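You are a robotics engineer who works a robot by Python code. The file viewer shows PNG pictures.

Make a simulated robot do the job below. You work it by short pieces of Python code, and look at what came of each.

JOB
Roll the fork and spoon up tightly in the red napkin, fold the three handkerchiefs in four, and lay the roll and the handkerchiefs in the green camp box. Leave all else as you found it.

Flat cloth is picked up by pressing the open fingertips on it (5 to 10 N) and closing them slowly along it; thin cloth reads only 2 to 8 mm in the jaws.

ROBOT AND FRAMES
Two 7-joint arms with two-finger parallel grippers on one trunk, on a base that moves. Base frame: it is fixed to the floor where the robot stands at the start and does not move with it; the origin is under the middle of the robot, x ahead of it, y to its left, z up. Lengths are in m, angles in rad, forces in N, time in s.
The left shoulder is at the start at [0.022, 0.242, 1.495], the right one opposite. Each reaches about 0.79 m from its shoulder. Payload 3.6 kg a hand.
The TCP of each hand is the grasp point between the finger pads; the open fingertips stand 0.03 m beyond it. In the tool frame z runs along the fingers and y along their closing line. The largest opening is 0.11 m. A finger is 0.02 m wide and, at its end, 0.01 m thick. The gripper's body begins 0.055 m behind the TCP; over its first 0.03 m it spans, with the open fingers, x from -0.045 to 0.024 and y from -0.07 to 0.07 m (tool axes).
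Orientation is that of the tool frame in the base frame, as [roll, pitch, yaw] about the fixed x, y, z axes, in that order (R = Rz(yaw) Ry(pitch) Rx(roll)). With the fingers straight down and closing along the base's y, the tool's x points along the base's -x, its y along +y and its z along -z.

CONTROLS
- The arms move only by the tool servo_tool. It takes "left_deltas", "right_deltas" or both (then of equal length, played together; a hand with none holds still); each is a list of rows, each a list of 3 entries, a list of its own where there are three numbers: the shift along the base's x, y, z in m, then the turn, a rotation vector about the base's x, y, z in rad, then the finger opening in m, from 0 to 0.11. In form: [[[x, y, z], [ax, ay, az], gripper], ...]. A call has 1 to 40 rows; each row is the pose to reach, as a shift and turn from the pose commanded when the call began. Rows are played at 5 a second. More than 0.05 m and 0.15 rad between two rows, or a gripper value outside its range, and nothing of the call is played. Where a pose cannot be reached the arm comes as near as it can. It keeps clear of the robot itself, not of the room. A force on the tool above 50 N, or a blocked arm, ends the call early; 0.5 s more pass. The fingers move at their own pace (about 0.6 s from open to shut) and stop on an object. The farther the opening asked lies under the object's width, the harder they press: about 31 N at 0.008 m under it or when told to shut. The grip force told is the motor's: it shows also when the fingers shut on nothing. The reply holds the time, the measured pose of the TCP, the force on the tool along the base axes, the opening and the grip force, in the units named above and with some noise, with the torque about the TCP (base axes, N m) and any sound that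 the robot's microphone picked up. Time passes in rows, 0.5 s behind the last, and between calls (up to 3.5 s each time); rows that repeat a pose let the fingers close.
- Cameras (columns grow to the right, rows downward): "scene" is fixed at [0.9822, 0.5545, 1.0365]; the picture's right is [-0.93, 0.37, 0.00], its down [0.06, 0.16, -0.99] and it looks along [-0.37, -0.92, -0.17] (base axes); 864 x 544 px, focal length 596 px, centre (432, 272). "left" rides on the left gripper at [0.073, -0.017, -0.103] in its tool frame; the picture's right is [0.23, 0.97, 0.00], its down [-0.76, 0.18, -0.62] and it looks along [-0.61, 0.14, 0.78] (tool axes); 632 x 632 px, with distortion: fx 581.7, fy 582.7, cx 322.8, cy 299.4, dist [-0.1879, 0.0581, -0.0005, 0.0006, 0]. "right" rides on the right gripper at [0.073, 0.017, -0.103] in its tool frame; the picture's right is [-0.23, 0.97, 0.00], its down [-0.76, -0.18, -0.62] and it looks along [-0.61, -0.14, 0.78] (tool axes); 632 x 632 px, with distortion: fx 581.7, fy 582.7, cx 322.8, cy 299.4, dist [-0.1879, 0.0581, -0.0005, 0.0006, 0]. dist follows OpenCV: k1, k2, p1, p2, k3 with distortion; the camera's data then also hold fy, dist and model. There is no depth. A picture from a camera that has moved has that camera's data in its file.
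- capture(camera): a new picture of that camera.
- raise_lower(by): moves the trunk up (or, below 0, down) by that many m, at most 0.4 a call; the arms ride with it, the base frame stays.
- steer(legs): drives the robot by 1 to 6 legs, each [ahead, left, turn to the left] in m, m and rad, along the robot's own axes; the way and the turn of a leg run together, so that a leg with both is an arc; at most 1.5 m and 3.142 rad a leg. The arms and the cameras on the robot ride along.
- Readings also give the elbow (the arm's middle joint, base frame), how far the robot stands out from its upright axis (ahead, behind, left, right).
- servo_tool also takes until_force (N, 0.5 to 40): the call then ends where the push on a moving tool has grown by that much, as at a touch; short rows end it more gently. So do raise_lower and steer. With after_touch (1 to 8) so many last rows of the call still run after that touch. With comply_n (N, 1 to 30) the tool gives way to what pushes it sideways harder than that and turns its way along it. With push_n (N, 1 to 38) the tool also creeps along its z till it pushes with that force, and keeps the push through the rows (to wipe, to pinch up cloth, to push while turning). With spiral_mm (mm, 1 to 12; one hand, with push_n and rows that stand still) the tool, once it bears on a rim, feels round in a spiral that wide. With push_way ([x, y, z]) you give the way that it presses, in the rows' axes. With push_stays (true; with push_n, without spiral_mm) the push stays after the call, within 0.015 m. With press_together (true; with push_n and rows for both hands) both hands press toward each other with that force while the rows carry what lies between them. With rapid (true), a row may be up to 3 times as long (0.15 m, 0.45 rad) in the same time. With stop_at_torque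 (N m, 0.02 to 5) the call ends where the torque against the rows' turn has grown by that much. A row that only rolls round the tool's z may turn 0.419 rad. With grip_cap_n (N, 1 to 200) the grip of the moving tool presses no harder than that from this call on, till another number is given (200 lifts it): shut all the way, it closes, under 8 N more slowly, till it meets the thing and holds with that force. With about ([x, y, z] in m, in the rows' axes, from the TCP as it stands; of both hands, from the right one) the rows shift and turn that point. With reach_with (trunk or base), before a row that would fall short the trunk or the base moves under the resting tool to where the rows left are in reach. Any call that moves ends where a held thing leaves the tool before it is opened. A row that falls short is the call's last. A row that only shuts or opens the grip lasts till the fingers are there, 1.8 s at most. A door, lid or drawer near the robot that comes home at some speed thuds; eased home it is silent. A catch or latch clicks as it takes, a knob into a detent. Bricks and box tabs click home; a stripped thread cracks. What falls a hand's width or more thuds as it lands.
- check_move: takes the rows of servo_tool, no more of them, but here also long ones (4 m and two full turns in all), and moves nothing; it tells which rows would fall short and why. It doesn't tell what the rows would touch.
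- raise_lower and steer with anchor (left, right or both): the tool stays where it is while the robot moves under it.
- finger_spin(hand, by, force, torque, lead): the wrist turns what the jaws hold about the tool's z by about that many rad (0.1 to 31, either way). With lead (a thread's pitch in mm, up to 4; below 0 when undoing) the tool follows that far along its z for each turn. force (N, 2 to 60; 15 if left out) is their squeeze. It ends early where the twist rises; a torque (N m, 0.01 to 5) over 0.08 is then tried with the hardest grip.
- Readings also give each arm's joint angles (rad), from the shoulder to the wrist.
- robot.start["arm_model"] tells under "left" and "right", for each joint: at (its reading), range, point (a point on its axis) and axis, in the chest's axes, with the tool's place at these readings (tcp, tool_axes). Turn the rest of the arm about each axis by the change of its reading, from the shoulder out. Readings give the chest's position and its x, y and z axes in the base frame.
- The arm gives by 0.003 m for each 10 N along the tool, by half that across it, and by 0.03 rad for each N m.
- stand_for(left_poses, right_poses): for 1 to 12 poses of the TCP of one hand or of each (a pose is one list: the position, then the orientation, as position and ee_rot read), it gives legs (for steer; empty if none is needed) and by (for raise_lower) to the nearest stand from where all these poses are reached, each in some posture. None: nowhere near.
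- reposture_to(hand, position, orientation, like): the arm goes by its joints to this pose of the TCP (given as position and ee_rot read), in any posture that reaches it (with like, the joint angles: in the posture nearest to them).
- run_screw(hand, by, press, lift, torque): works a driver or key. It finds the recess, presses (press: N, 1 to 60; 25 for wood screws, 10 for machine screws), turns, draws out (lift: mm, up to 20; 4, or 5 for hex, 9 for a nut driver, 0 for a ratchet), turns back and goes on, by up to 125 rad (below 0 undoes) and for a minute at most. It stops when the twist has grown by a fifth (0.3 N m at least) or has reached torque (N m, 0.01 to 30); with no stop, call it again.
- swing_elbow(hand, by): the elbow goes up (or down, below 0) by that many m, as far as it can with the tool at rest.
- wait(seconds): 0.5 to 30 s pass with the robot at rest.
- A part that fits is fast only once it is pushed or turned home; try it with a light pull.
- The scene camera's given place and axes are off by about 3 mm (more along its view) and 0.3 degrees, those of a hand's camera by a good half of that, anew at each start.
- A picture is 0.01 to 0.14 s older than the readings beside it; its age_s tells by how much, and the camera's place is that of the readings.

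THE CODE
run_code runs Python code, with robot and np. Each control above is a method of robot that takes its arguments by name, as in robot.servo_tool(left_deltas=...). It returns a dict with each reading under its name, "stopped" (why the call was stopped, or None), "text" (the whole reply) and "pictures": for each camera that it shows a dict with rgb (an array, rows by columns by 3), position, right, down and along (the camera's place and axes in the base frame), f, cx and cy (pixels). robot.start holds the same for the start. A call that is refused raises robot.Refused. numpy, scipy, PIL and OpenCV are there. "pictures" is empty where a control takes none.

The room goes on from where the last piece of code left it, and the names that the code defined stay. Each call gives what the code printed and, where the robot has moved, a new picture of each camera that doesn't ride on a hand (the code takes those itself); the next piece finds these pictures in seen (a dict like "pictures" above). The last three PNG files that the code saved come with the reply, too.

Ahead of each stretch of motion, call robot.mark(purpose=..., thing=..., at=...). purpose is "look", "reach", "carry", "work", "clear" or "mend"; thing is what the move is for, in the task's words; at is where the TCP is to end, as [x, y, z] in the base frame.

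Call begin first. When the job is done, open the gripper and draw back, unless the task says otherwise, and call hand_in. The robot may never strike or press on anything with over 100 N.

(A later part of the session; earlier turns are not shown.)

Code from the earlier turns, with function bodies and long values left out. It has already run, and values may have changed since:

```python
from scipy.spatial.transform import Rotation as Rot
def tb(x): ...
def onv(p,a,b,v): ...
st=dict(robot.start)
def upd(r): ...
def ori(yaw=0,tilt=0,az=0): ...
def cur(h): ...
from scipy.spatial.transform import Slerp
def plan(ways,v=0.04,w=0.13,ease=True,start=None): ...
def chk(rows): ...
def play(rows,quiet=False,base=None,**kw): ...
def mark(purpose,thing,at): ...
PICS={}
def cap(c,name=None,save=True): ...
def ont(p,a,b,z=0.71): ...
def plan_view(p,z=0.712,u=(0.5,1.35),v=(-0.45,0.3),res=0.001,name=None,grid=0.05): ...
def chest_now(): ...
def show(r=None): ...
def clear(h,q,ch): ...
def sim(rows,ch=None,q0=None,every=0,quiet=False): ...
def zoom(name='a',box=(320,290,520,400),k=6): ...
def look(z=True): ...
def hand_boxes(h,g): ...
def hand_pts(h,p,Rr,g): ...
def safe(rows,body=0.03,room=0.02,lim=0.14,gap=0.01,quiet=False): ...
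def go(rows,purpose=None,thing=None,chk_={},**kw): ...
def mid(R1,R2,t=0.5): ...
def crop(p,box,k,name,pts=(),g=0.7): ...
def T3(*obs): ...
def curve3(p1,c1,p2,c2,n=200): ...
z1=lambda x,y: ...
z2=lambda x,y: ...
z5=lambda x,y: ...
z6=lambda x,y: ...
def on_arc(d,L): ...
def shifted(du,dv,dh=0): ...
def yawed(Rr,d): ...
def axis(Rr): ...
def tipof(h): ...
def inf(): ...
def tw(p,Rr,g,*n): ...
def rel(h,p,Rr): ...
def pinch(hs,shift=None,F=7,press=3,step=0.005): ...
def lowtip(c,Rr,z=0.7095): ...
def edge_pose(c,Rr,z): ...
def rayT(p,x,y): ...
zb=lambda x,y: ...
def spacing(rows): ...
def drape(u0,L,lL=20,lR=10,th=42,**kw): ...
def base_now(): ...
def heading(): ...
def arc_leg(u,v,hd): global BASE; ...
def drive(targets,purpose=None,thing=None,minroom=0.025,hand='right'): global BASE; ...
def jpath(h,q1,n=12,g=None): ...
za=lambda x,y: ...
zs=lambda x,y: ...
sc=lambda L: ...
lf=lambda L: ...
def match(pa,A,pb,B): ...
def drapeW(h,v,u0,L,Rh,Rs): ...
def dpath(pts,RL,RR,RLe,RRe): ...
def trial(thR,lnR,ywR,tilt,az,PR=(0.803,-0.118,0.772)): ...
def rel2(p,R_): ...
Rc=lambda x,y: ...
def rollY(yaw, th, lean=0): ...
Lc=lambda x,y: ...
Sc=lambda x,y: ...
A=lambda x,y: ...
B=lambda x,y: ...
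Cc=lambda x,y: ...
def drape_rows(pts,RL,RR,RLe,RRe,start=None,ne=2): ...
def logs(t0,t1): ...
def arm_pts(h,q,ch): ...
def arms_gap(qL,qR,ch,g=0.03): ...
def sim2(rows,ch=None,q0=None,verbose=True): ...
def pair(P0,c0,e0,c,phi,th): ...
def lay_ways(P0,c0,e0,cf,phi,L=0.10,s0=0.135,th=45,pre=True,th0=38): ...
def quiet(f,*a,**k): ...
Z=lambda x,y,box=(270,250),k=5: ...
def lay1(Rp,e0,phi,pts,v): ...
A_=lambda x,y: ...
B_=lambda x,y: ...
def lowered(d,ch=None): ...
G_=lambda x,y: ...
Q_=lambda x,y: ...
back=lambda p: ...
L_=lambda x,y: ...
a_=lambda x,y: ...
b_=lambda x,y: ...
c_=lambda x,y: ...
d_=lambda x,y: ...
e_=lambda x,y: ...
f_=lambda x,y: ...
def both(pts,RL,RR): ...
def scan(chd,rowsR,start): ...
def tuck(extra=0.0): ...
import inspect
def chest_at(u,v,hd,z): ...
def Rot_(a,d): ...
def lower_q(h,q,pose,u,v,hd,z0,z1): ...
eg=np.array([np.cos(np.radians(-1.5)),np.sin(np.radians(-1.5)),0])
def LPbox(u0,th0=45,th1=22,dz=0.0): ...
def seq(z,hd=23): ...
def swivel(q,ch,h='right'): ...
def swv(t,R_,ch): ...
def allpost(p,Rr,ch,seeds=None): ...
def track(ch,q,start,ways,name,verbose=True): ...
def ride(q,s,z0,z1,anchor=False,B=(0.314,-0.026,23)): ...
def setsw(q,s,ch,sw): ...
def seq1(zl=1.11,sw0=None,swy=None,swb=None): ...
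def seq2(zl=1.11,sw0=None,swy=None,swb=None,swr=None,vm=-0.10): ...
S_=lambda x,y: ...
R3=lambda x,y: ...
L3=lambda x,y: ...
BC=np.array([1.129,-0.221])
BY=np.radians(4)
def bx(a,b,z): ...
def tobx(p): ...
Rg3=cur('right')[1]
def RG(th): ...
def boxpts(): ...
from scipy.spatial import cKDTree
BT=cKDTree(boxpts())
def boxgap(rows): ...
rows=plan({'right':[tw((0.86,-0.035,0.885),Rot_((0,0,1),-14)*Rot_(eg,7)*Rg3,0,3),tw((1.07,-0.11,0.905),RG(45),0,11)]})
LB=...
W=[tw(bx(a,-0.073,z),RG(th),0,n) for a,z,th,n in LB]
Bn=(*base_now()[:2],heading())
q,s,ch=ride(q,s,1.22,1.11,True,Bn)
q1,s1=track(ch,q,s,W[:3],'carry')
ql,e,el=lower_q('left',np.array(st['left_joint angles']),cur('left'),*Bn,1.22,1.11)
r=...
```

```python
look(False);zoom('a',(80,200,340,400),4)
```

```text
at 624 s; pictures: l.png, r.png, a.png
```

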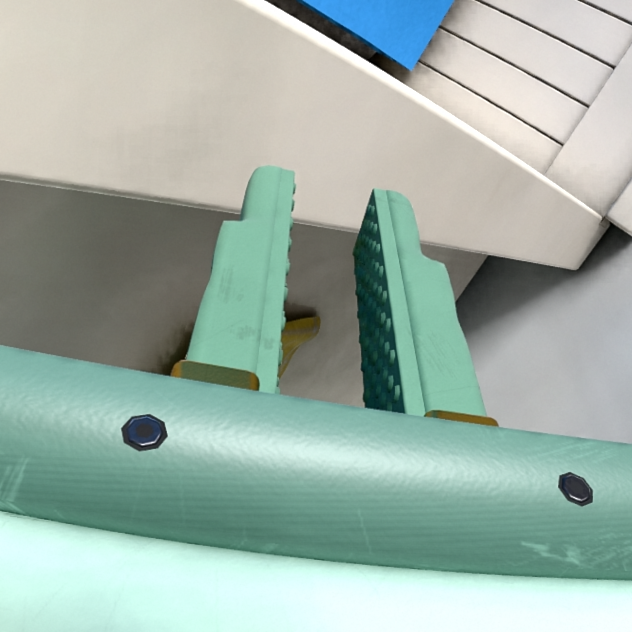

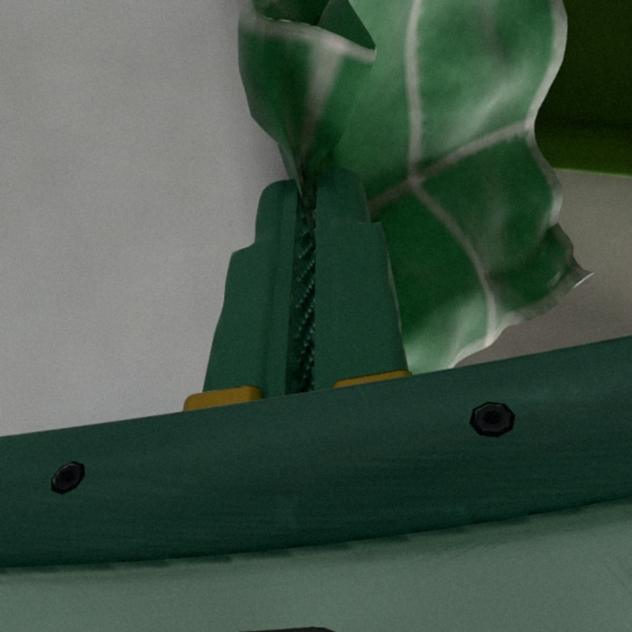

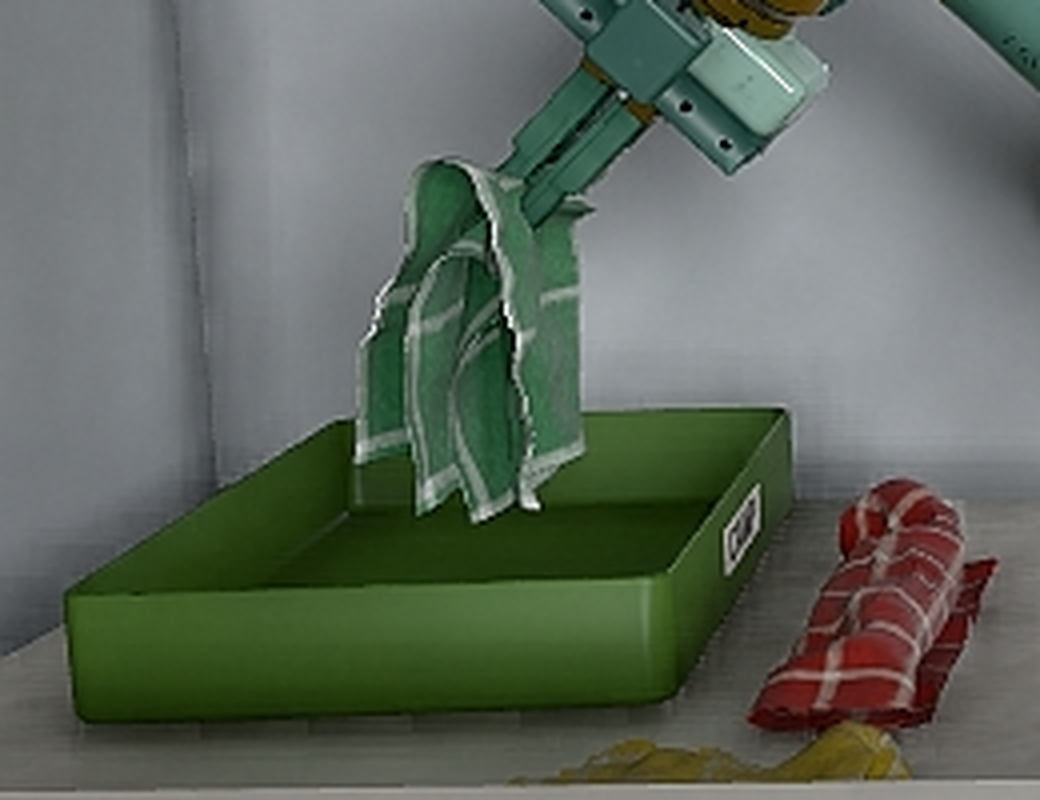

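```python
sz=PICS['sz'];pr=PICS['r'];PICS['gb_s']=sz;PICS['gb_r']=pr
Z=lambda x,y:(sz,80+x/4,200+y/4)
t=tipof('right');print(t)
for p in [(358,462),(420,513),(475,522),(537,508),(440,160),(470,245)]: print(p,(onv(*Z(*p),-0.045)-t).round(3))
print('near corner',T3(Z(537,508),(pr,592,273)))
print('fold side',(onv(*Z(583,455),-0.17)-t).round(3),(onv(*Z(592,208),-0.17)-t).round(3))
```

```text
[ 1.07007812 -0.10983825  0.90590489]
(358, 462) [ 0.042  0.065 -0.092]
(420, 513) [ 0.02   0.065 -0.112]
(475, 522) [-0.001  0.065 -0.116]
(537, 508) [-0.026  0.065 -0.11 ]
(440, 160) [0.003 0.065 0.026]
(470, 245) [-0.006  0.065 -0.007]
near corner (array([ 1.0431, -0.0388,  0.7967]), [0.001, 0.001])
fold side [-0.003 -0.06  -0.12 ] [-0.014 -0.06  -0.01 ]
at 624 s; pictures: none, as the robot has not moved
```

```python
LB=[(0.055,0.895,45,5),(0.064,0.852,45,3),(0.086,0.835,45,3),(0.045,0.823,42,3),(-0.002,0.795,37,3),(-0.029,0.759,32,3),(-0.041,0.727,30,3)]
W=[tw(bx(a,-0.071,z),RG(th),0,n) for a,z,th,n in LB]
rows=plan({'right':W})
boxgap(rows);print(safe(rows));sim(rows,every=3)
pts=hand_pts('right',*rows['right'][-1][:2],0.02);lo=pts[np.argsort(pts[:,2])];print(lo[lo[:,0]<1.03][:3].round(3))
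chk(rows)
```

```text
box gap 0.016 row 25 of 26
right q [ 0.65  0.72 -0.12  1.27  0.86 -1.44 -0.85] err 0.0002 elbow [ 0.701 -0.341  0.903] room 0.006 body 0.192 limit 0.78
NOT SAFE right (np.float64(0.0002), np.float64(0.006), np.float64(0.192), np.float64(0.78))
hands gap 0.352 (row 0), lowest body z 0.760, room 0.030
False
    0 [ 0.86  0.52 -0.17  1.7   0.76 -1.95 -0.46] 0.0 [ 0.736 -0.267  0.904] 0.081 0.192
    3 [ 0.91  0.69 -0.12  1.44  0.8  -1.65 -0.72] 0.0 [ 0.746 -0.311  0.936] 0.037 0.214
    6 [ 1.    0.73 -0.14  1.2   0.8  -1.46 -0.91] 0.0 [ 0.758 -0.318  0.959] 0.03 0.222
    9 [ 1.01  0.71 -0.17  1.09  0.75 -1.32 -0.97] 0.0 [ 0.759 -0.311  0.957] 0.037 0.22
    12 [ 1.09  0.67 -0.22  0.87  0.68 -1.15 -1.07] 0.0 [ 0.772 -0.292  0.967] 0.056 0.217
    15 [ 1.01  0.69 -0.2   0.98  0.72 -1.23 -1.01] 0.0 [ 0.76  -0.303  0.953] 0.045 0.217
    18 [ 0.81  0.74 -0.13  1.23  0.81 -1.41 -0.89] 0.0 [ 0.729 -0.331  0.927] 0.017 0.216
    21 [ 0.7   0.74 -0.11  1.31  0.86 -1.48 -0.84] 0.0002 [ 0.711 -0.341  0.914] 0.007 0.214
    24 [ 0.66  0.73 -0.11  1.29  0.86 -1.46 -0.84] 0.0001 [ 0.702 -0.342  0.905] 0.006 0.21
right q [ 0.65  0.72 -0.12  1.27  0.86 -1.44 -0.85] err 0.0002 elbow [ 0.701 -0.341  0.903] room 0.006 body 0.192 limit 0.78
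[[ 0.987 -0.264  0.76 ]
 [ 0.987 -0.281  0.762]
 [ 0.987 -0.299  0.764]]
26 rows: every row is in reach
at 624 s; pictures: scene
```

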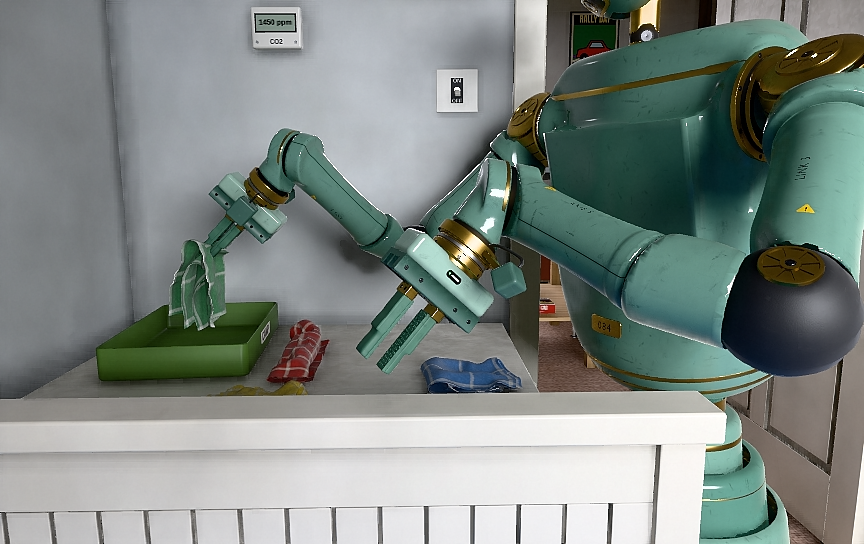

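```python
ch=chest_now();q0=np.array(st['right_joint angles']);s0=cur('right')
Ry=rollY(90,45)
for sw in (15,8,0):
    q=setsw(q0,s0,ch,sw);q,s=track(ch,q,s0,W,'lay')
    q,s=track(ch,q,s,[(s[0]+[-0.01,0.02,0.07],s[1],0.03)],'up')
    q,s=track(ch,q,s,[tw((0.885,0.06,0.77),Ry,0.04),tw((0.915,0.06,0.725),Ry,0.04)],'ypick')
```

```text
swing    [ 0.84  0.29 -0.07  1.77  0.59 -2.05 -0.52] [ 0.72  -0.206  0.878] sw 16
  lay      26 [ 0.64  0.62  0.04  1.27  0.76 -1.5  -0.94] [ 0.697 -0.317  0.886] sw 33 [0.0002, 0.03, 0.175, 0.78] hand 0.030
  up       2 [ 0.68  0.61  0.09  1.47  0.87 -1.82 -0.8 ] [ 0.705 -0.312  0.891] sw 29 [0.0, 0.032, 0.198, 1.01] hand 0.040
  ypick    20 [ 0.53  0.17 -0.64  1.75  0.2  -1.8   0.02] [ 0.626 -0.189  0.817] sw 21 [0.0002, 0.032, 0.088, 0.43] hand 0.084
  swing    [ 0.83  0.19  0.02  1.77  0.49 -2.03 -0.64] [ 0.712 -0.179  0.872] sw 9
  lay      26 [ 0.65  0.53  0.15  1.27  0.69 -1.53 -1.02] [ 0.696 -0.297  0.876] sw 25 [0.0002, 0.05, 0.161, 0.68] hand 0.030
  up       2 [ 0.7   0.5   0.2   1.47  0.78 -1.86 -0.89] [ 0.705 -0.285  0.879] sw 20 [0.0, 0.055, 0.186, 0.9] hand 0.040
  ypick    20 [ 0.47  0.07 -0.53  1.75  0.09 -1.74 -0.13] [ 0.6   -0.171  0.809] sw 12 [0.0002, 0.028, 0.066, 0.36] hand 0.084
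  swing    [ 0.84  0.1   0.11  1.77  0.39 -1.99 -0.76] [ 0.704 -0.152  0.869] sw 1
  lay      26 [ 0.67  0.45  0.27  1.27  0.6  -1.55 -1.1 ] [ 0.696 -0.276  0.868] sw 17 [0.0002, 0.072, 0.149, 0.58] hand 0.030
  up       2 [ 0.73  0.4   0.31  1.47  0.67 -1.88 -0.99] [ 0.706 -0.257  0.871] sw 10 [0.0, 0.08, 0.175, 0.8] hand 0.040
  ypick    20 [ 0.42 -0.03 -0.42  1.75 -0.02 -1.66 -0.27] [ 0.575 -0.15   0.806] sw 3 [0.0002, 0.027, 0.041, 0.25] hand 0.084
at 624 s; pictures: none, as the robot has not moved
```

```python
r=upd(robot.swing_elbow(hand='right',by=-0.019));print(tb(st['right_elbow']).round(3),swivel(np.array(st['right_joint angles']),chest_now()))
rows=plan({'right':W})
r=go(rows,'carry','green handkerchief',chk_={'room':0.025})
if r: print(r['stopped'])
look(False);zoom('a',(80,240,340,400),4)
```

```text
[ 0.72  -0.208  0.878] 16.713788198118095
right q [ 0.64  0.62  0.03  1.27  0.77 -1.5  -0.93] err 0.0002 elbow [ 0.698 -0.319  0.886] room 0.028 body 0.177 limit 0.79
hands gap 0.358 (row 0), lowest body z 0.760, room 0.030
  >> right joints allow a turn about the tool's z of: [5.934, -2.269]
l [0.753  0.2664 0.8625] z [ 0.63  0.21 -0.74] x [-0.35  0.94 -0.03] w 0.0185 g 0.0 F [ 0.3 -0.1  0.1] elb [0.463 0.451 0.936] q [ 1.12  0.52 -1.2   2.14  1.02 -2.    0.35]
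r [ 1.078  -0.2908  0.7526] z [ 0.51 -0.11 -0.86] x [-0.01 -0.99  0.12] w 0.0031 g 31.3 F [0.4 0.8 1.3] elb [ 0.697 -0.318  0.886] q [ 0.64  0.62  0.04  1.28  0.76 -1.5  -0.93]
t 629.8 base [ 0.318 -0.023] 23.8 chest [0.39  0.009 1.11 ] cx [ 0.89   0.396 -0.225]
None
at 630 s; pictures: scene, l.png, r.png, a.png
```

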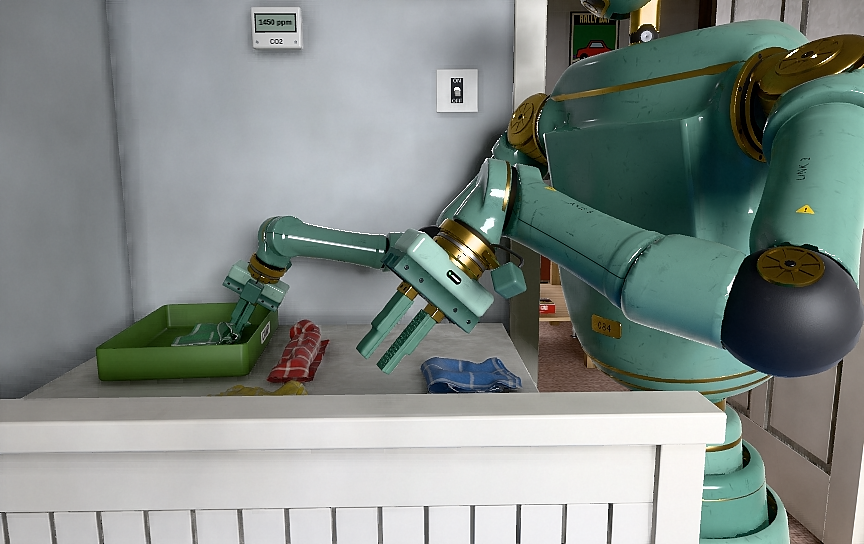

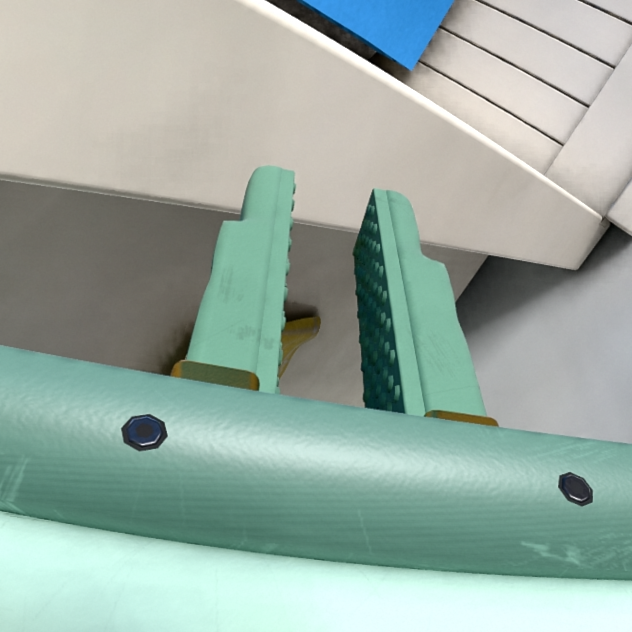

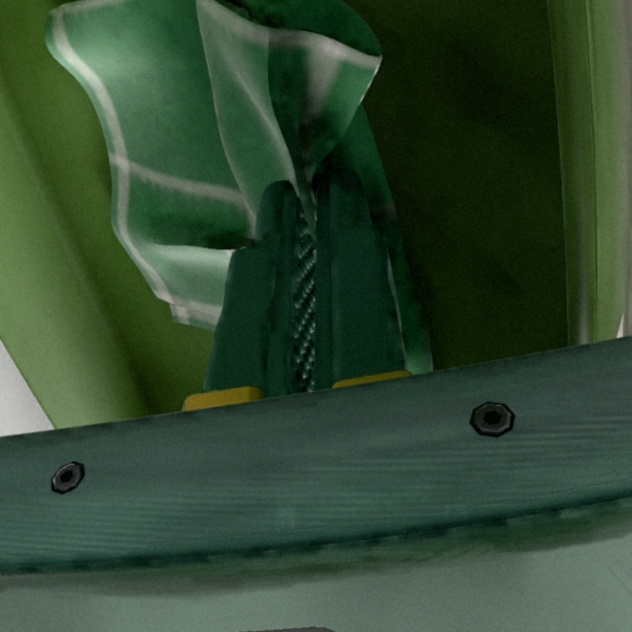

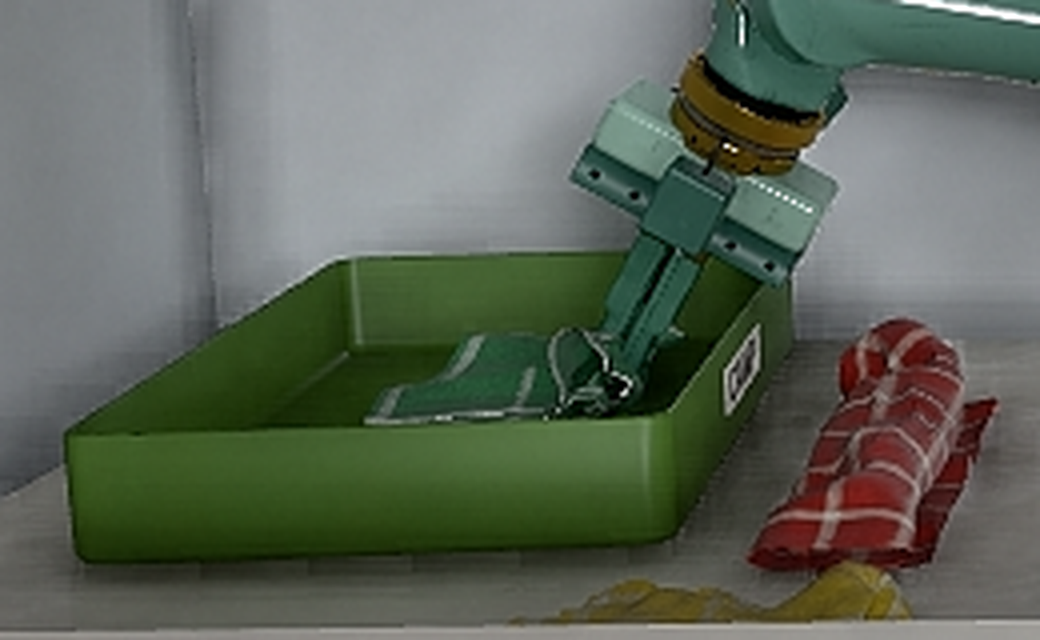

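```python
sz=PICS['sz'];Z=lambda x,y:(sz,80+x/4,240+y/4)
for p in [(367,420),(475,338),(560,415)]: print(tobx(ont(*Z(*p),0.718)).round(3))
print(st['right_torque'])
p,R_=cur('right');ax_=axis(R_)
Wr=[(p+np.array([0,0,0.004])-0.002*ax_,R_,0.016,2),(p+np.array([-0.004,0,0.004])-0.03*ax_,R_,0.02,3),(p+np.array([-0.012,0.015,0.10]),R_,0.05,3)]
rows=plan({'right':Wr});boxgap(rows)
r=go(rows,'clear','green handkerchief',chk_={'room':0.02})
if r: print(r['stopped'])
```

```text
[0.054 0.007 0.718]
[ 0.048 -0.141  0.718]
[-0.033  0.007  0.718]
[-0.05, 0.06, 0.0]
box gap 0.017 row 0 of 8
right q [ 0.71  0.63  0.1   1.52  0.94 -1.93 -0.75] err 0.0002 elbow [ 0.712 -0.316  0.898] room 0.021 body 0.197 limit 0.93
hands gap 0.472 (row 6), lowest body z 0.762, room 0.031
  >> right joints allow a turn about the tool's z of: [5.76, -2.443]
l [0.7531 0.2663 0.8623] z [ 0.63  0.21 -0.74] x [-0.35  0.94 -0.03] w 0.0185 g 0.1 F [0.2 0.1 0.2] elb [0.463 0.451 0.936] q [ 1.12  0.52 -1.2   2.14  1.02 -2.    0.35]
r [ 1.0662 -0.2762  0.8524] z [ 0.5  -0.11 -0.86] x [-0.01 -0.99  0.12] w 0.0502 g 0.0 F [0.  0.5 0.2] elb [ 0.712 -0.318  0.899] q [ 0.72  0.64  0.09  1.52  0.95 -1.93 -0.74]
t 631.8 base [ 0.318 -0.023] 23.8 chest [0.39  0.009 1.11 ] cx [ 0.89   0.396 -0.226]
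None
at 632 s; pictures: scene
```

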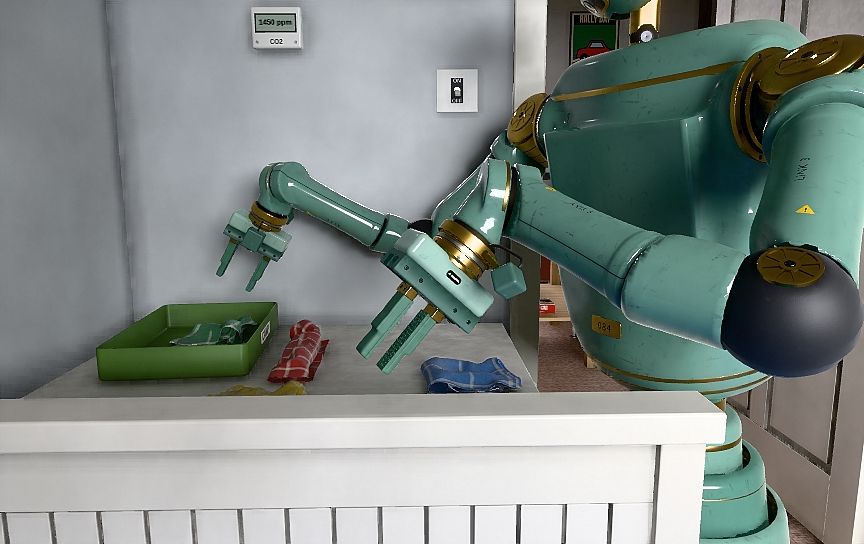

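```python
pr=cap('right');PICS['r']=pr;zoom('a',(80,270,340,400),4)
plan_view(pr,0.718,(0.98,1.3),(-0.42,-0.02),0.0005,'b')
```

```text
at 632 s; pictures: right.png, a.png, b.png
```

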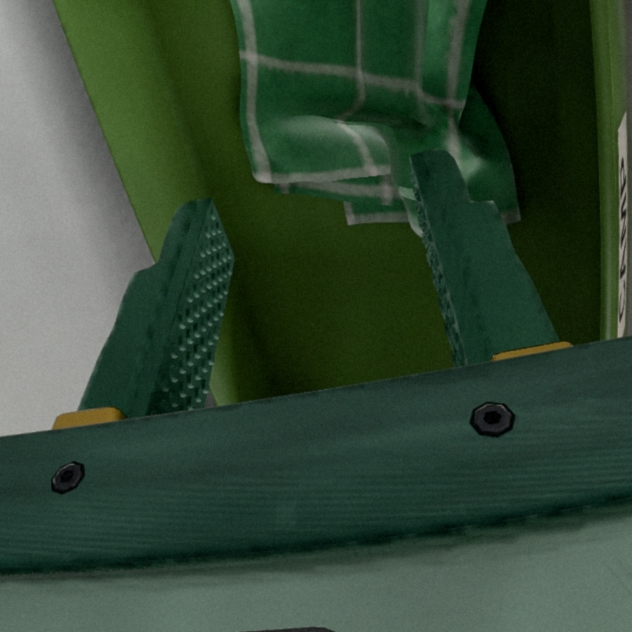

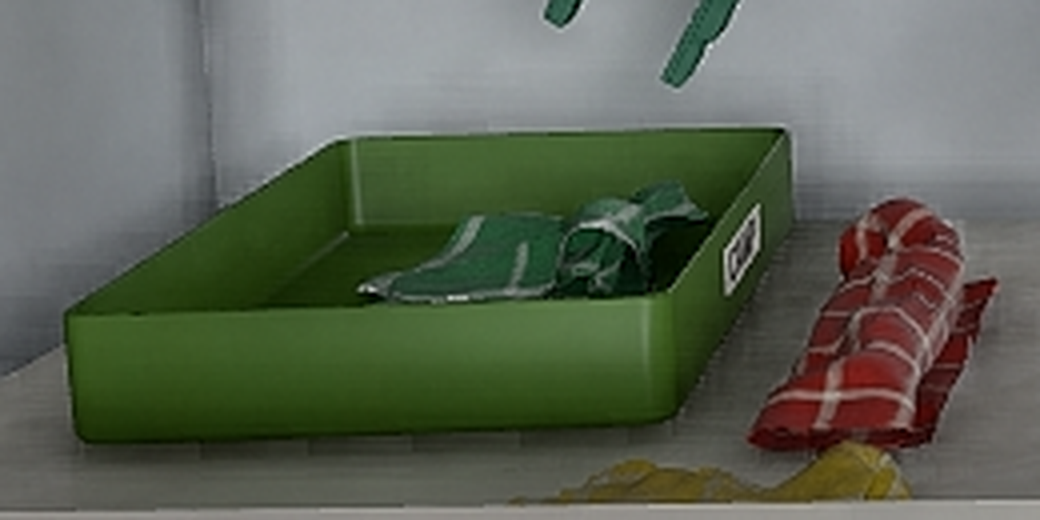

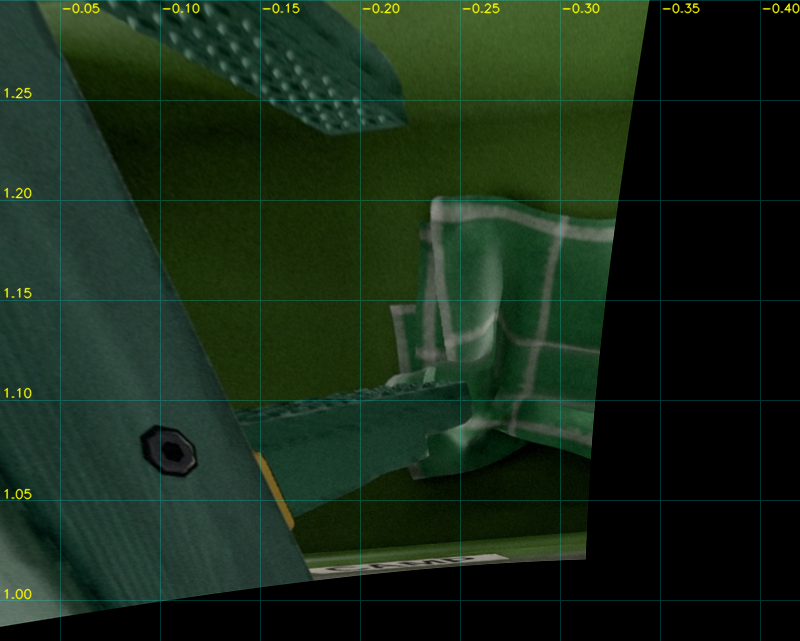

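```python
PICS['gl_r']=pr;PICS['gl_s']=PICS['sz']
crop(pr,(220,0,550,260),3.3,'a',g=0.5)
crop(PICS['sz'],(160,305,270,352),10,'b',g=0.6)
```

```text
at 632 s; pictures: a.png, b.png
```

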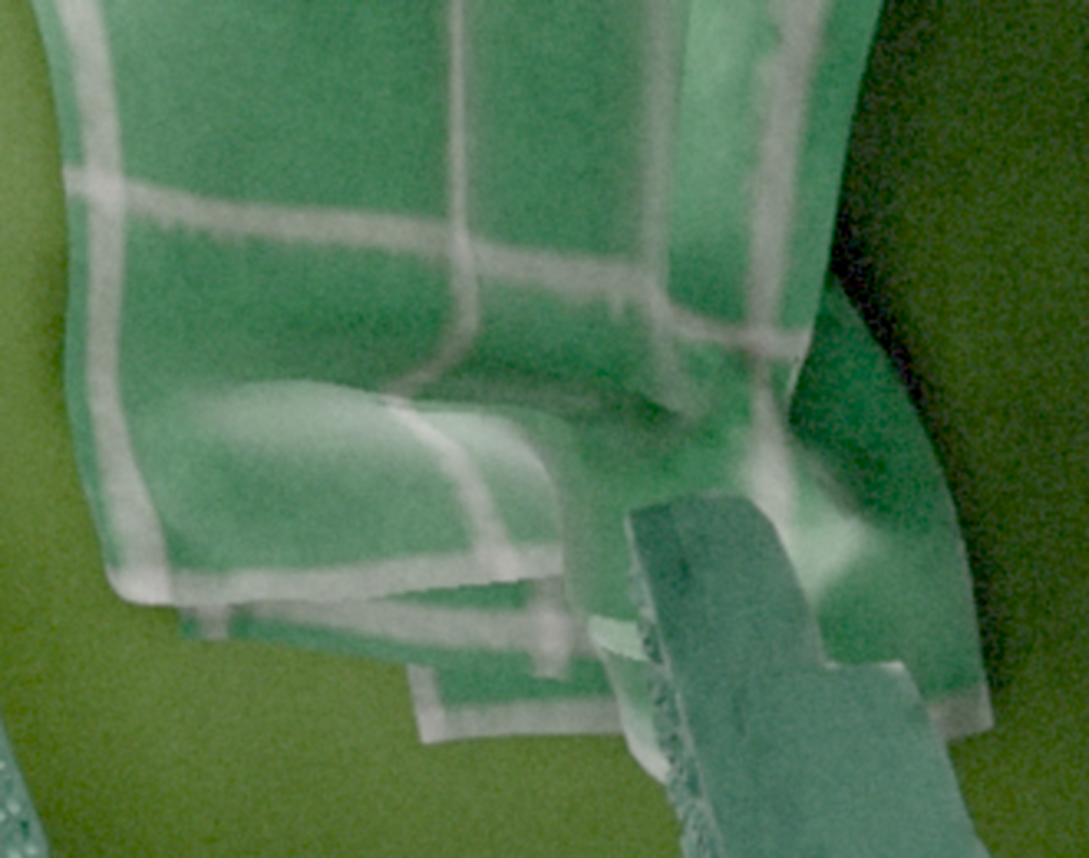

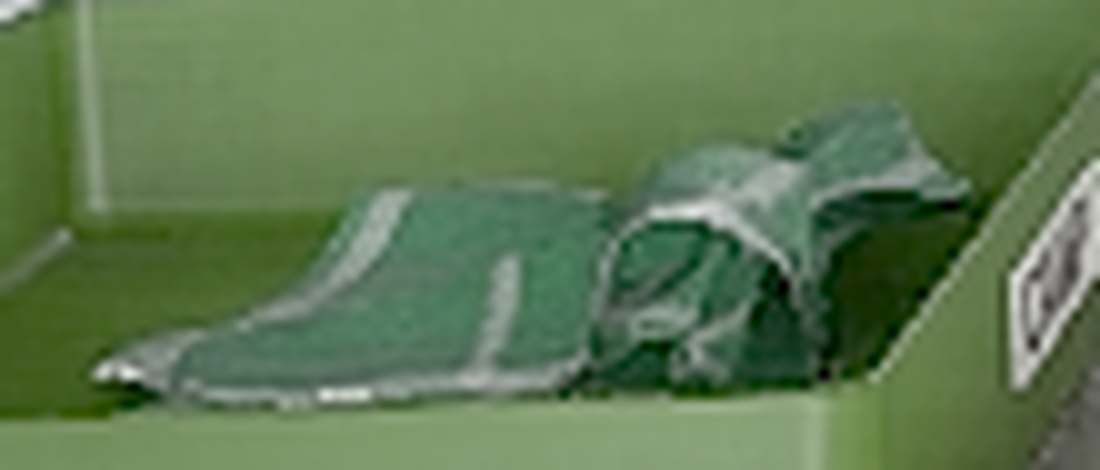

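```python
print((onv(PICS['gl_s'],248,315.5,-0.35)).round(3),(onv(PICS['gl_s'],229,325,-0.225)).round(3))
Rm_=ori(184,33,4)
rows=plan({'right':[tw((1.115,-0.24,0.835),Rm_,0.09)]},w=0.14)
boxgap(rows);print(safe(rows))
ch=chest_now();q=sim(rows,quiet=True)['right'];s=rows['right'][-1][:2]
q1,s1=track(ch,q,s,[tw((1.14,-0.213,0.76),Rm_,0),tw((1.14,-0.213,0.718),Rm_,0),tw((1.18,-0.21,0.718),Rm_,0)],'slide')
boxgap(plan({'right':[tw((1.14,-0.213,0.76),Rm_,0),tw((1.14,-0.213,0.718),Rm_,0),tw((1.18,-0.21,0.718),Rm_,0)]},start={'right':s}))
```

```text
[ 1.08  -0.35   0.739] [ 1.08  -0.225  0.751]
box gap 0.059 row 0 of 12
right q [ 0.86  0.83 -0.26  1.39  1.14 -1.61 -2.29] err 0.0000 elbow [ 0.734 -0.35   0.948] room -0.003 body 0.206 limit 0.71
NOT SAFE right (np.float64(0.0), np.float64(-0.003), np.float64(0.206), np.float64(0.71))
hands gap 0.472 (row 11), lowest body z 0.859, room 0.045
False
  slide    7 [ 1.13  0.55 -0.41  0.59  0.86 -1.04 -2.73] [ 0.778 -0.25   0.957] sw 40 [0.0001, 0.016, 0.203, 0.27] hand 0.110
box gap 0.037 row 4 of 7
at 632 s; pictures: none, as the robot has not moved
```

```python
ch=chest_now();q0=np.array(st['right_joint angles']);s0=cur('right');print(swivel(q0,ch))
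for tgt,Rm_ in [((1.135,-0.215,0.835),ori(184,30,4)),((1.125,-0.225,0.835),ori(180,28,0)),((1.13,-0.225,0.835),ori(176,30,-4))]:
    for sw in (None,15):
        q=q0 if sw is None else setsw(q0,s0,ch,sw)
        q,s=track(ch,q,s0,[tw((1.12,-0.235,0.835),mid(s0[1],Rm_,0.2) if False else Slerp([0,1],Rot.concatenate([s0[1],Rm_]))(0.25),0.06),tw(tgt,Rm_,0.09)],'go')
        q1,s1=track(ch,q,s,[tw((1.14,-0.213,0.76),Rm_,0),tw((1.14,-0.213,0.718),Rm_,0),tw((1.18,-0.21,0.718),Rm_,0)],'slide')
```

```text
29.08167303464705
  go       14 [ 1.02  0.75 -0.34  1.22  1.13 -1.65 -2.31] [ 0.759 -0.316  0.959] sw 44 [0.0, 0.032, 0.205, 0.69] hand 0.056
  slide    6 [ 1.22  0.52 -0.45  0.45  0.9  -1.04 -2.79] [ 0.789 -0.235  0.976] sw 40 [0.0, 0.039, 0.202, 0.21] hand 0.123
  swing    [ 0.76  0.46  0.28  1.52  0.78 -1.99 -0.9 ] [ 0.714 -0.271  0.881] sw 14
  go       14 [ 0.99  0.67 -0.2   1.22  1.05 -1.71 -2.36] [ 0.758 -0.299  0.946] sw 36 [0.0, 0.049, 0.188, 0.64] hand 0.056
  slide    6 [ 1.21  0.5  -0.33  0.45  0.82 -1.06 -2.81] [ 0.788 -0.232  0.973] sw 33 [0.0, 0.053, 0.2, 0.19] hand 0.123
  go       12 [ 1.    0.75 -0.32  1.24  1.14 -1.73 -2.21] [ 0.757 -0.319  0.958] sw 44 [0.0, 0.029, 0.206, 0.79] hand 0.061
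  slide    6 [ 1.33  0.46 -0.46  0.25  0.86 -1.   -2.78] [ 0.8   -0.212  0.999] sw 37 [0.0002, 0.045, 0.197, 0.21] hand 0.126
  swing    [ 0.76  0.46  0.28  1.52  0.78 -1.99 -0.9 ] [ 0.714 -0.271  0.881] sw 14
  go       12 [ 0.97  0.67 -0.17  1.24  1.06 -1.8  -2.26] [ 0.756 -0.301  0.943] sw 35 [0.0, 0.047, 0.189, 0.74] hand 0.061
  slide    6 [ 1.32  0.45 -0.36  0.25  0.77 -1.01 -2.8 ] [ 0.8   -0.211  0.999] sw 31 [0.0002, 0.06, 0.197, 0.21] hand 0.126
  go       12 [ 1.    0.75 -0.34  1.25  1.08 -1.7  -2.14] [ 0.757 -0.317  0.957] sw 44 [0.0002, 0.031, 0.206, 0.87] hand 0.061
  slide    6 [ 1.23  0.5  -0.48  0.45  0.82 -1.06 -2.57] [ 0.79  -0.229  0.976] sw 41 [0.0, 0.044, 0.199, 0.42] hand 0.128
  swing    [ 0.76  0.46  0.28  1.52  0.78 -1.99 -0.9 ] [ 0.714 -0.271  0.881] sw 14
  go       12 [ 0.97  0.66 -0.19  1.25  1.   -1.76 -2.19] [ 0.755 -0.299  0.942] sw 36 [0.0002, 0.049, 0.188, 0.81] hand 0.061
  slide    6 [ 1.21  0.48 -0.37  0.45  0.73 -1.08 -2.59] [ 0.789 -0.225  0.973] sw 34 [0.0, 0.059, 0.198, 0.41] hand 0.128
at 632 s; pictures: none, as the robot has not moved
```

```python
Rm_=ori(176,32,-4)
rows=plan({'right':[tw((1.12,-0.235,0.835),Slerp([0,1],Rot.concatenate([s0[1],Rm_]))(0.25),0.06),tw((1.13,-0.225,0.83),Rm_,0.085)]})
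r=go(rows,'mend','green handkerchief',chk_={'room':0.024})
if r:
    print(r['stopped']);pr=cap('right');PICS['r']=pr;PICS['gm_r']=pr
    plan_view(pr,0.716,(1.0,1.28),(-0.39,-0.1),0.0003,'b')
```

```text
right q [ 0.97  0.76 -0.35  1.28  1.05 -1.65 -2.13] err 0.0002 elbow [ 0.752 -0.323  0.952] room 0.025 body 0.205 limit 0.87
hands gap 0.458 (row 9), lowest body z 0.863, room 0.061
  >> right joints allow a turn about the tool's z of: [6.283, -0.873]
l [0.7531 0.2664 0.8624] z [ 0.63  0.21 -0.74] x [-0.35  0.94 -0.03] w 0.0185 g 0.1 F [0.2 0.3 0.2] elb [0.463 0.452 0.936] q [ 1.12  0.52 -1.2   2.14  1.02 -2.    0.35]
r [ 1.1143 -0.2239  0.8555] z [ 0.53 -0.03 -0.85] x [ 0.85 -0.05  0.53] w 0.0853 g 0.1 F [0.1 0.7 0.2] elb [ 0.752 -0.322  0.952] q [ 0.97  0.76 -0.34  1.28  1.06 -1.66 -2.14]
t 634.6 base [ 0.318 -0.023] 23.8 chest [0.39  0.009 1.11 ] cx [ 0.89   0.396 -0.225]
None
at 635 s; pictures: scene, right.png, b.png
```

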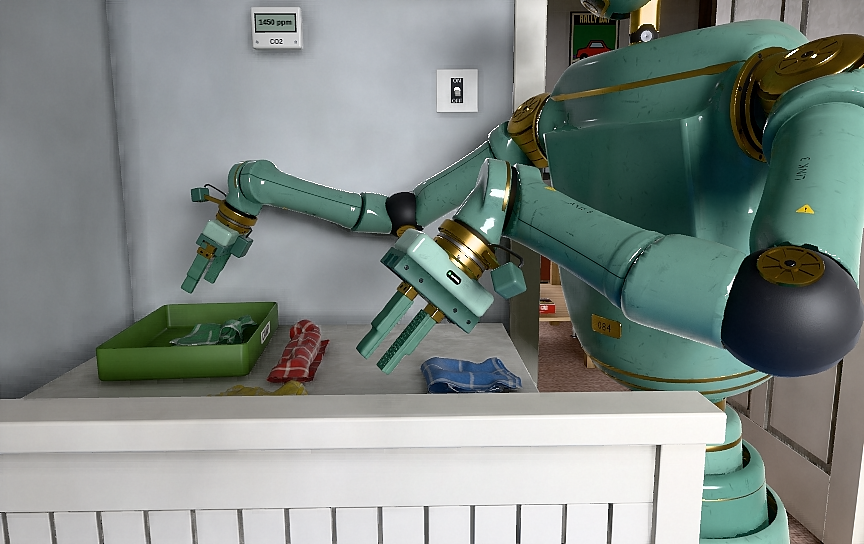

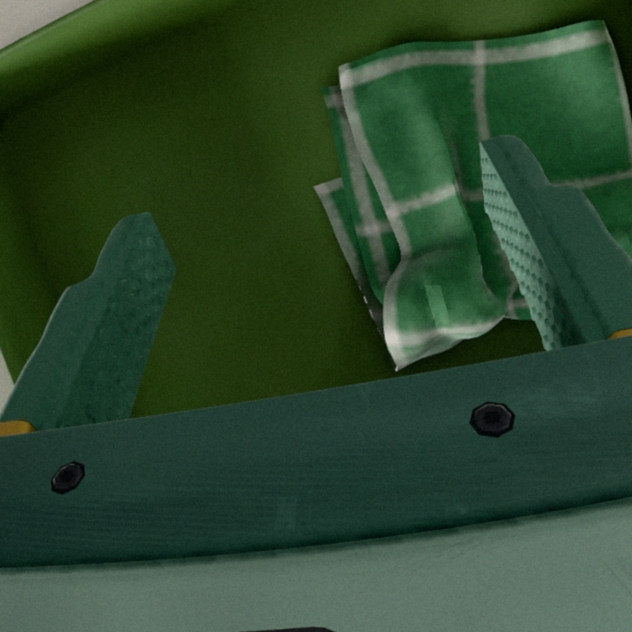

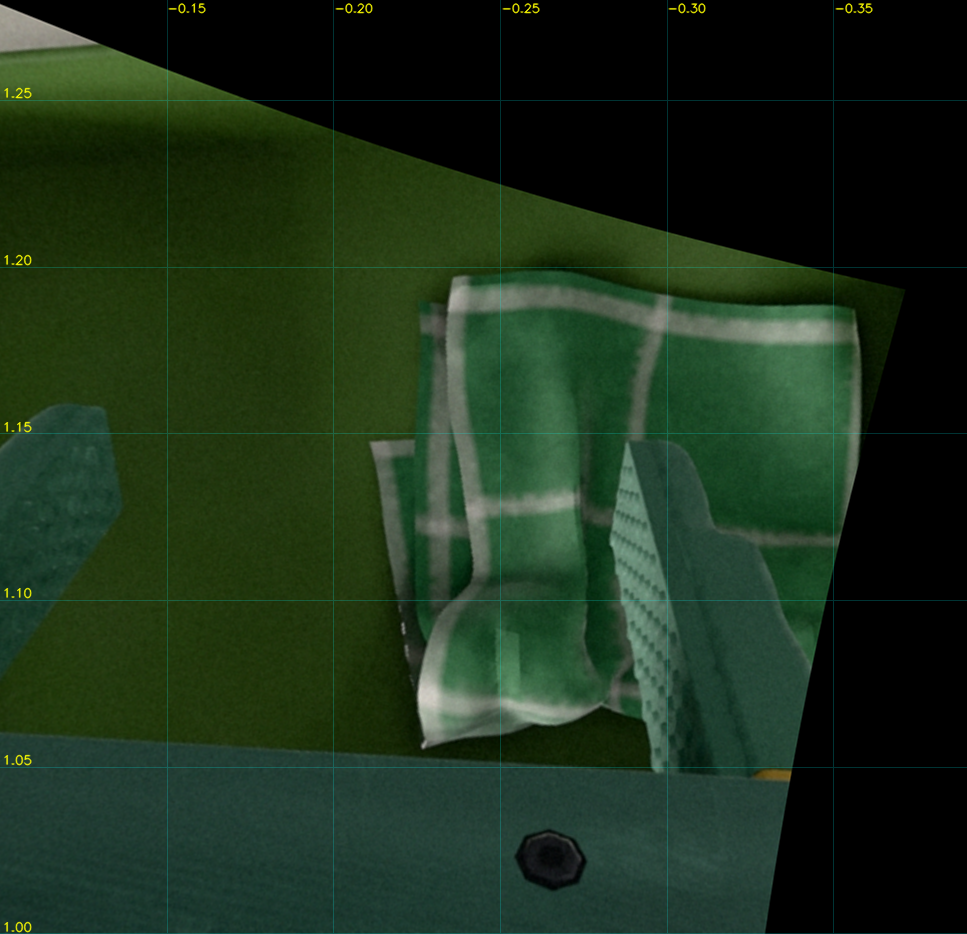

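```python
A_=PICS['gl_r'];B_=PICS['gm_r']
print('L4',T3((A_,220+425/3.3,742/3.3),(B_,314,186)))
print('L2',T3((A_,220+182/3.3,638/3.3),(B_,323,90)))
print('L1',T3((A_,220+115/3.3,595/3.3),(B_,339,66)))
print('L1 stripe',T3((A_,220+498/3.3,570/3.3),(B_,392,212)))
crop(B_,(290,40,560,390),3,'a',g=0.5)
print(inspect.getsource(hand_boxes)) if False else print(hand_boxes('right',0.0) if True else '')
```

```text
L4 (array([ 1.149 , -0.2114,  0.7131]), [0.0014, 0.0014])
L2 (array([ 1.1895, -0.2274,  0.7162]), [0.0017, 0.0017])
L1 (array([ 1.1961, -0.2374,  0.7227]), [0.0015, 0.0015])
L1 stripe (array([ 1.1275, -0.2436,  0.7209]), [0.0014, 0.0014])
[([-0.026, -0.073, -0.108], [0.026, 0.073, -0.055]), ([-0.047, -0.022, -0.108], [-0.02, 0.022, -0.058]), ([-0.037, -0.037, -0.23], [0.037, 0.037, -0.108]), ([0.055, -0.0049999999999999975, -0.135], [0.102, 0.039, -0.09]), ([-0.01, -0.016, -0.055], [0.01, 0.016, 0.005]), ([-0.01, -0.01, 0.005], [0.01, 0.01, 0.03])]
at 635 s; pictures: a.png
```

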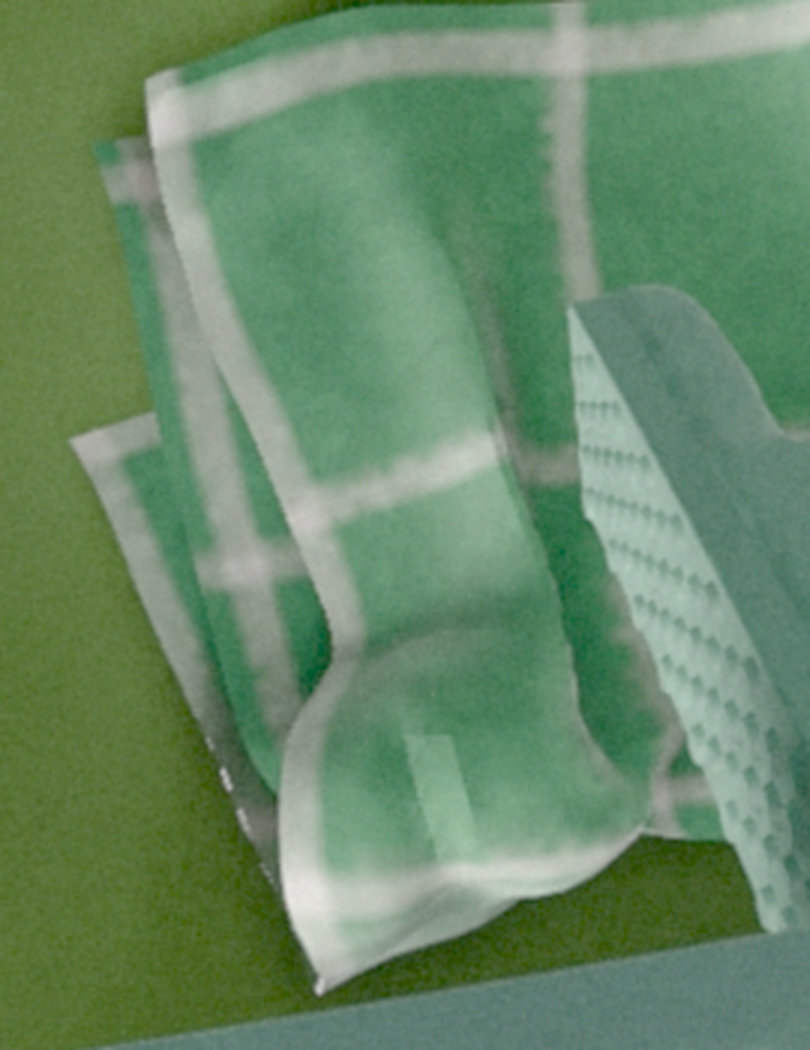

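```python
Rs=Rot_((1,0,0),2.5)*ori(176,33,-4)
print(Rs.as_matrix().round(3))
P0=edge_pose((1.137,-0.2145),Rs,0.7155)
rows=plan({'right':[(P0+[0,0.003,0.04],Rs,0.0,4),(P0,Rs,0.0,3)]})
boxgap(rows)
r=go(rows,'mend','green handkerchief',chk_={'room':0.02})
print(r['stopped']);pr=cap('right');PICS['r']=pr
```

```text
[[ 0.837 -0.07   0.543]
 [-0.082 -0.997 -0.001]
 [ 0.542 -0.044 -0.84 ]]
box gap 0.040 row 6 of 7
right q [ 0.93  0.65 -0.41  0.98  0.86 -1.21 -2.32] err 0.0000 elbow [ 0.748 -0.293  0.928] room 0.033 body 0.207 limit 0.68
hands gap 0.451 (row 4), lowest body z 0.768, room 0.124
  >> right joints allow a turn about the tool's z of: [6.283, -0.698]
l [0.7531 0.2664 0.8624] z [ 0.63  0.21 -0.74] x [-0.35  0.94 -0.03] w 0.0185 g 0.0 F [ 0.2 -0.   0.3] elb [0.463 0.452 0.936] q [ 1.12  0.52 -1.2   2.14  1.02 -2.    0.35]
r [ 1.129  -0.215   0.7465] z [ 0.54 -0.01 -0.84] x [ 0.84 -0.08  0.54] w 0.0 g 23.4 F [0.3 0.7 0.2] elb [ 0.748 -0.294  0.928] q [ 0.93  0.65 -0.42  0.98  0.87 -1.22 -2.31]
t 637.2 base [ 0.318 -0.023] 23.8 chest [0.39  0.009 1.11 ] cx [ 0.89   0.396 -0.225]
None
at 637 s; pictures: scene, right.png
```

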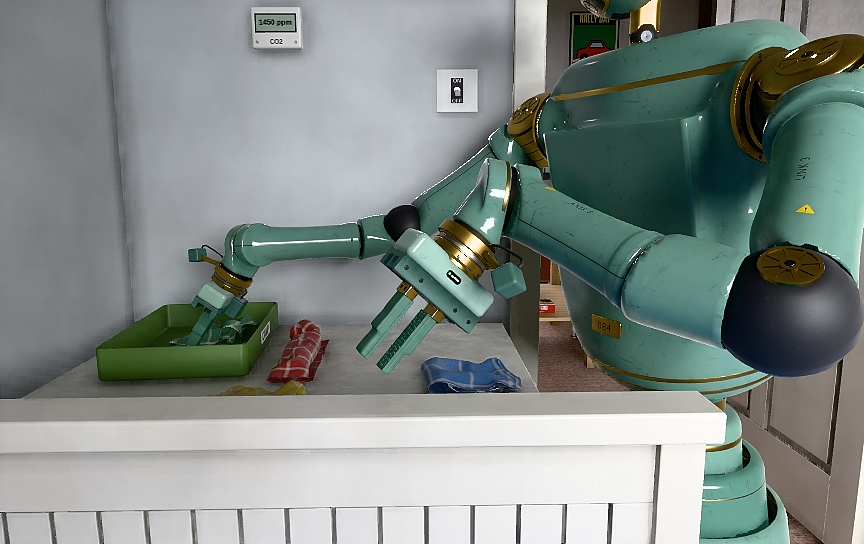

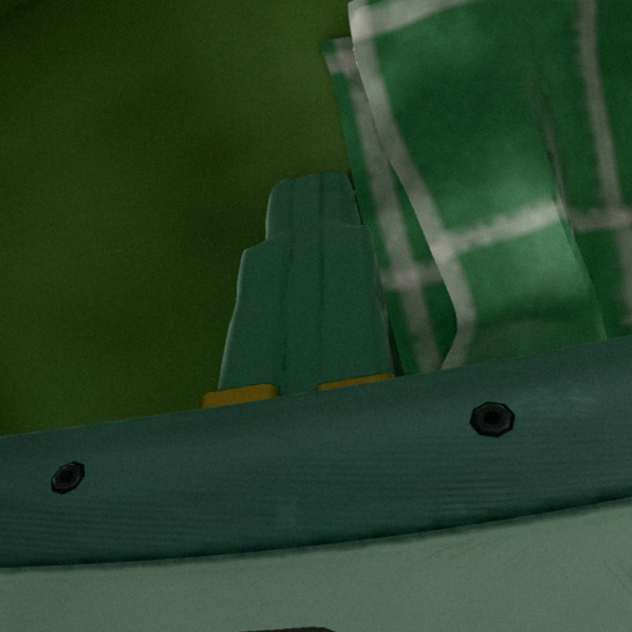

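```python
p,R_=cur('right')
rr=[(p,R_,0.0)]*4+[(p+np.array([0.032,-0.0005,0])*k/8,R_,0.0) for k in range(1,9)]
rows={'right':rr};print(safe(rows))
mark('mend','green handkerchief',rr[-1][0])
r=play(rows,push_n=3,push_way=[0,0,-1])
print(r['stopped'],r['right_torque']);pr=cap('right');PICS['r']=pr;zoom('a',(80,270,340,400),4)
```

```text
right q [ 1.11  0.57 -0.45  0.65  0.84 -1.08 -2.49] err 0.0002 elbow [ 0.775 -0.256  0.955] room 0.055 body 0.204 limit 0.51
hands gap 0.452 (row 0), lowest body z 0.769, room 0.126
True
  >> right joints allow a turn about the tool's z of: [6.109, -0.524]
l [0.7531 0.2665 0.8624] z [ 0.63  0.21 -0.74] x [-0.35  0.94 -0.03] w 0.0185 g 0.1 F [0.7 0.1 0.3] elb [0.463 0.451 0.936] q [ 1.12  0.52 -1.2   2.14  1.02 -2.    0.35]
r [ 1.1611 -0.2151  0.7434] z [ 0.54 -0.01 -0.84] x [ 0.84 -0.09  0.54] w 0.0 g 23.3 F [-0.5  0.7  2.9] elb [ 0.775 -0.256  0.955] q [ 1.11  0.56 -0.46  0.64  0.84 -1.06 -2.5 ]
t 639.9 base [ 0.318 -0.023] 23.8 chest [0.39  0.009 1.11 ] cx [ 0.89   0.396 -0.225]
None [-0.07, 0.07, -0.05]
at 640 s; pictures: scene, right.png, a.png
```

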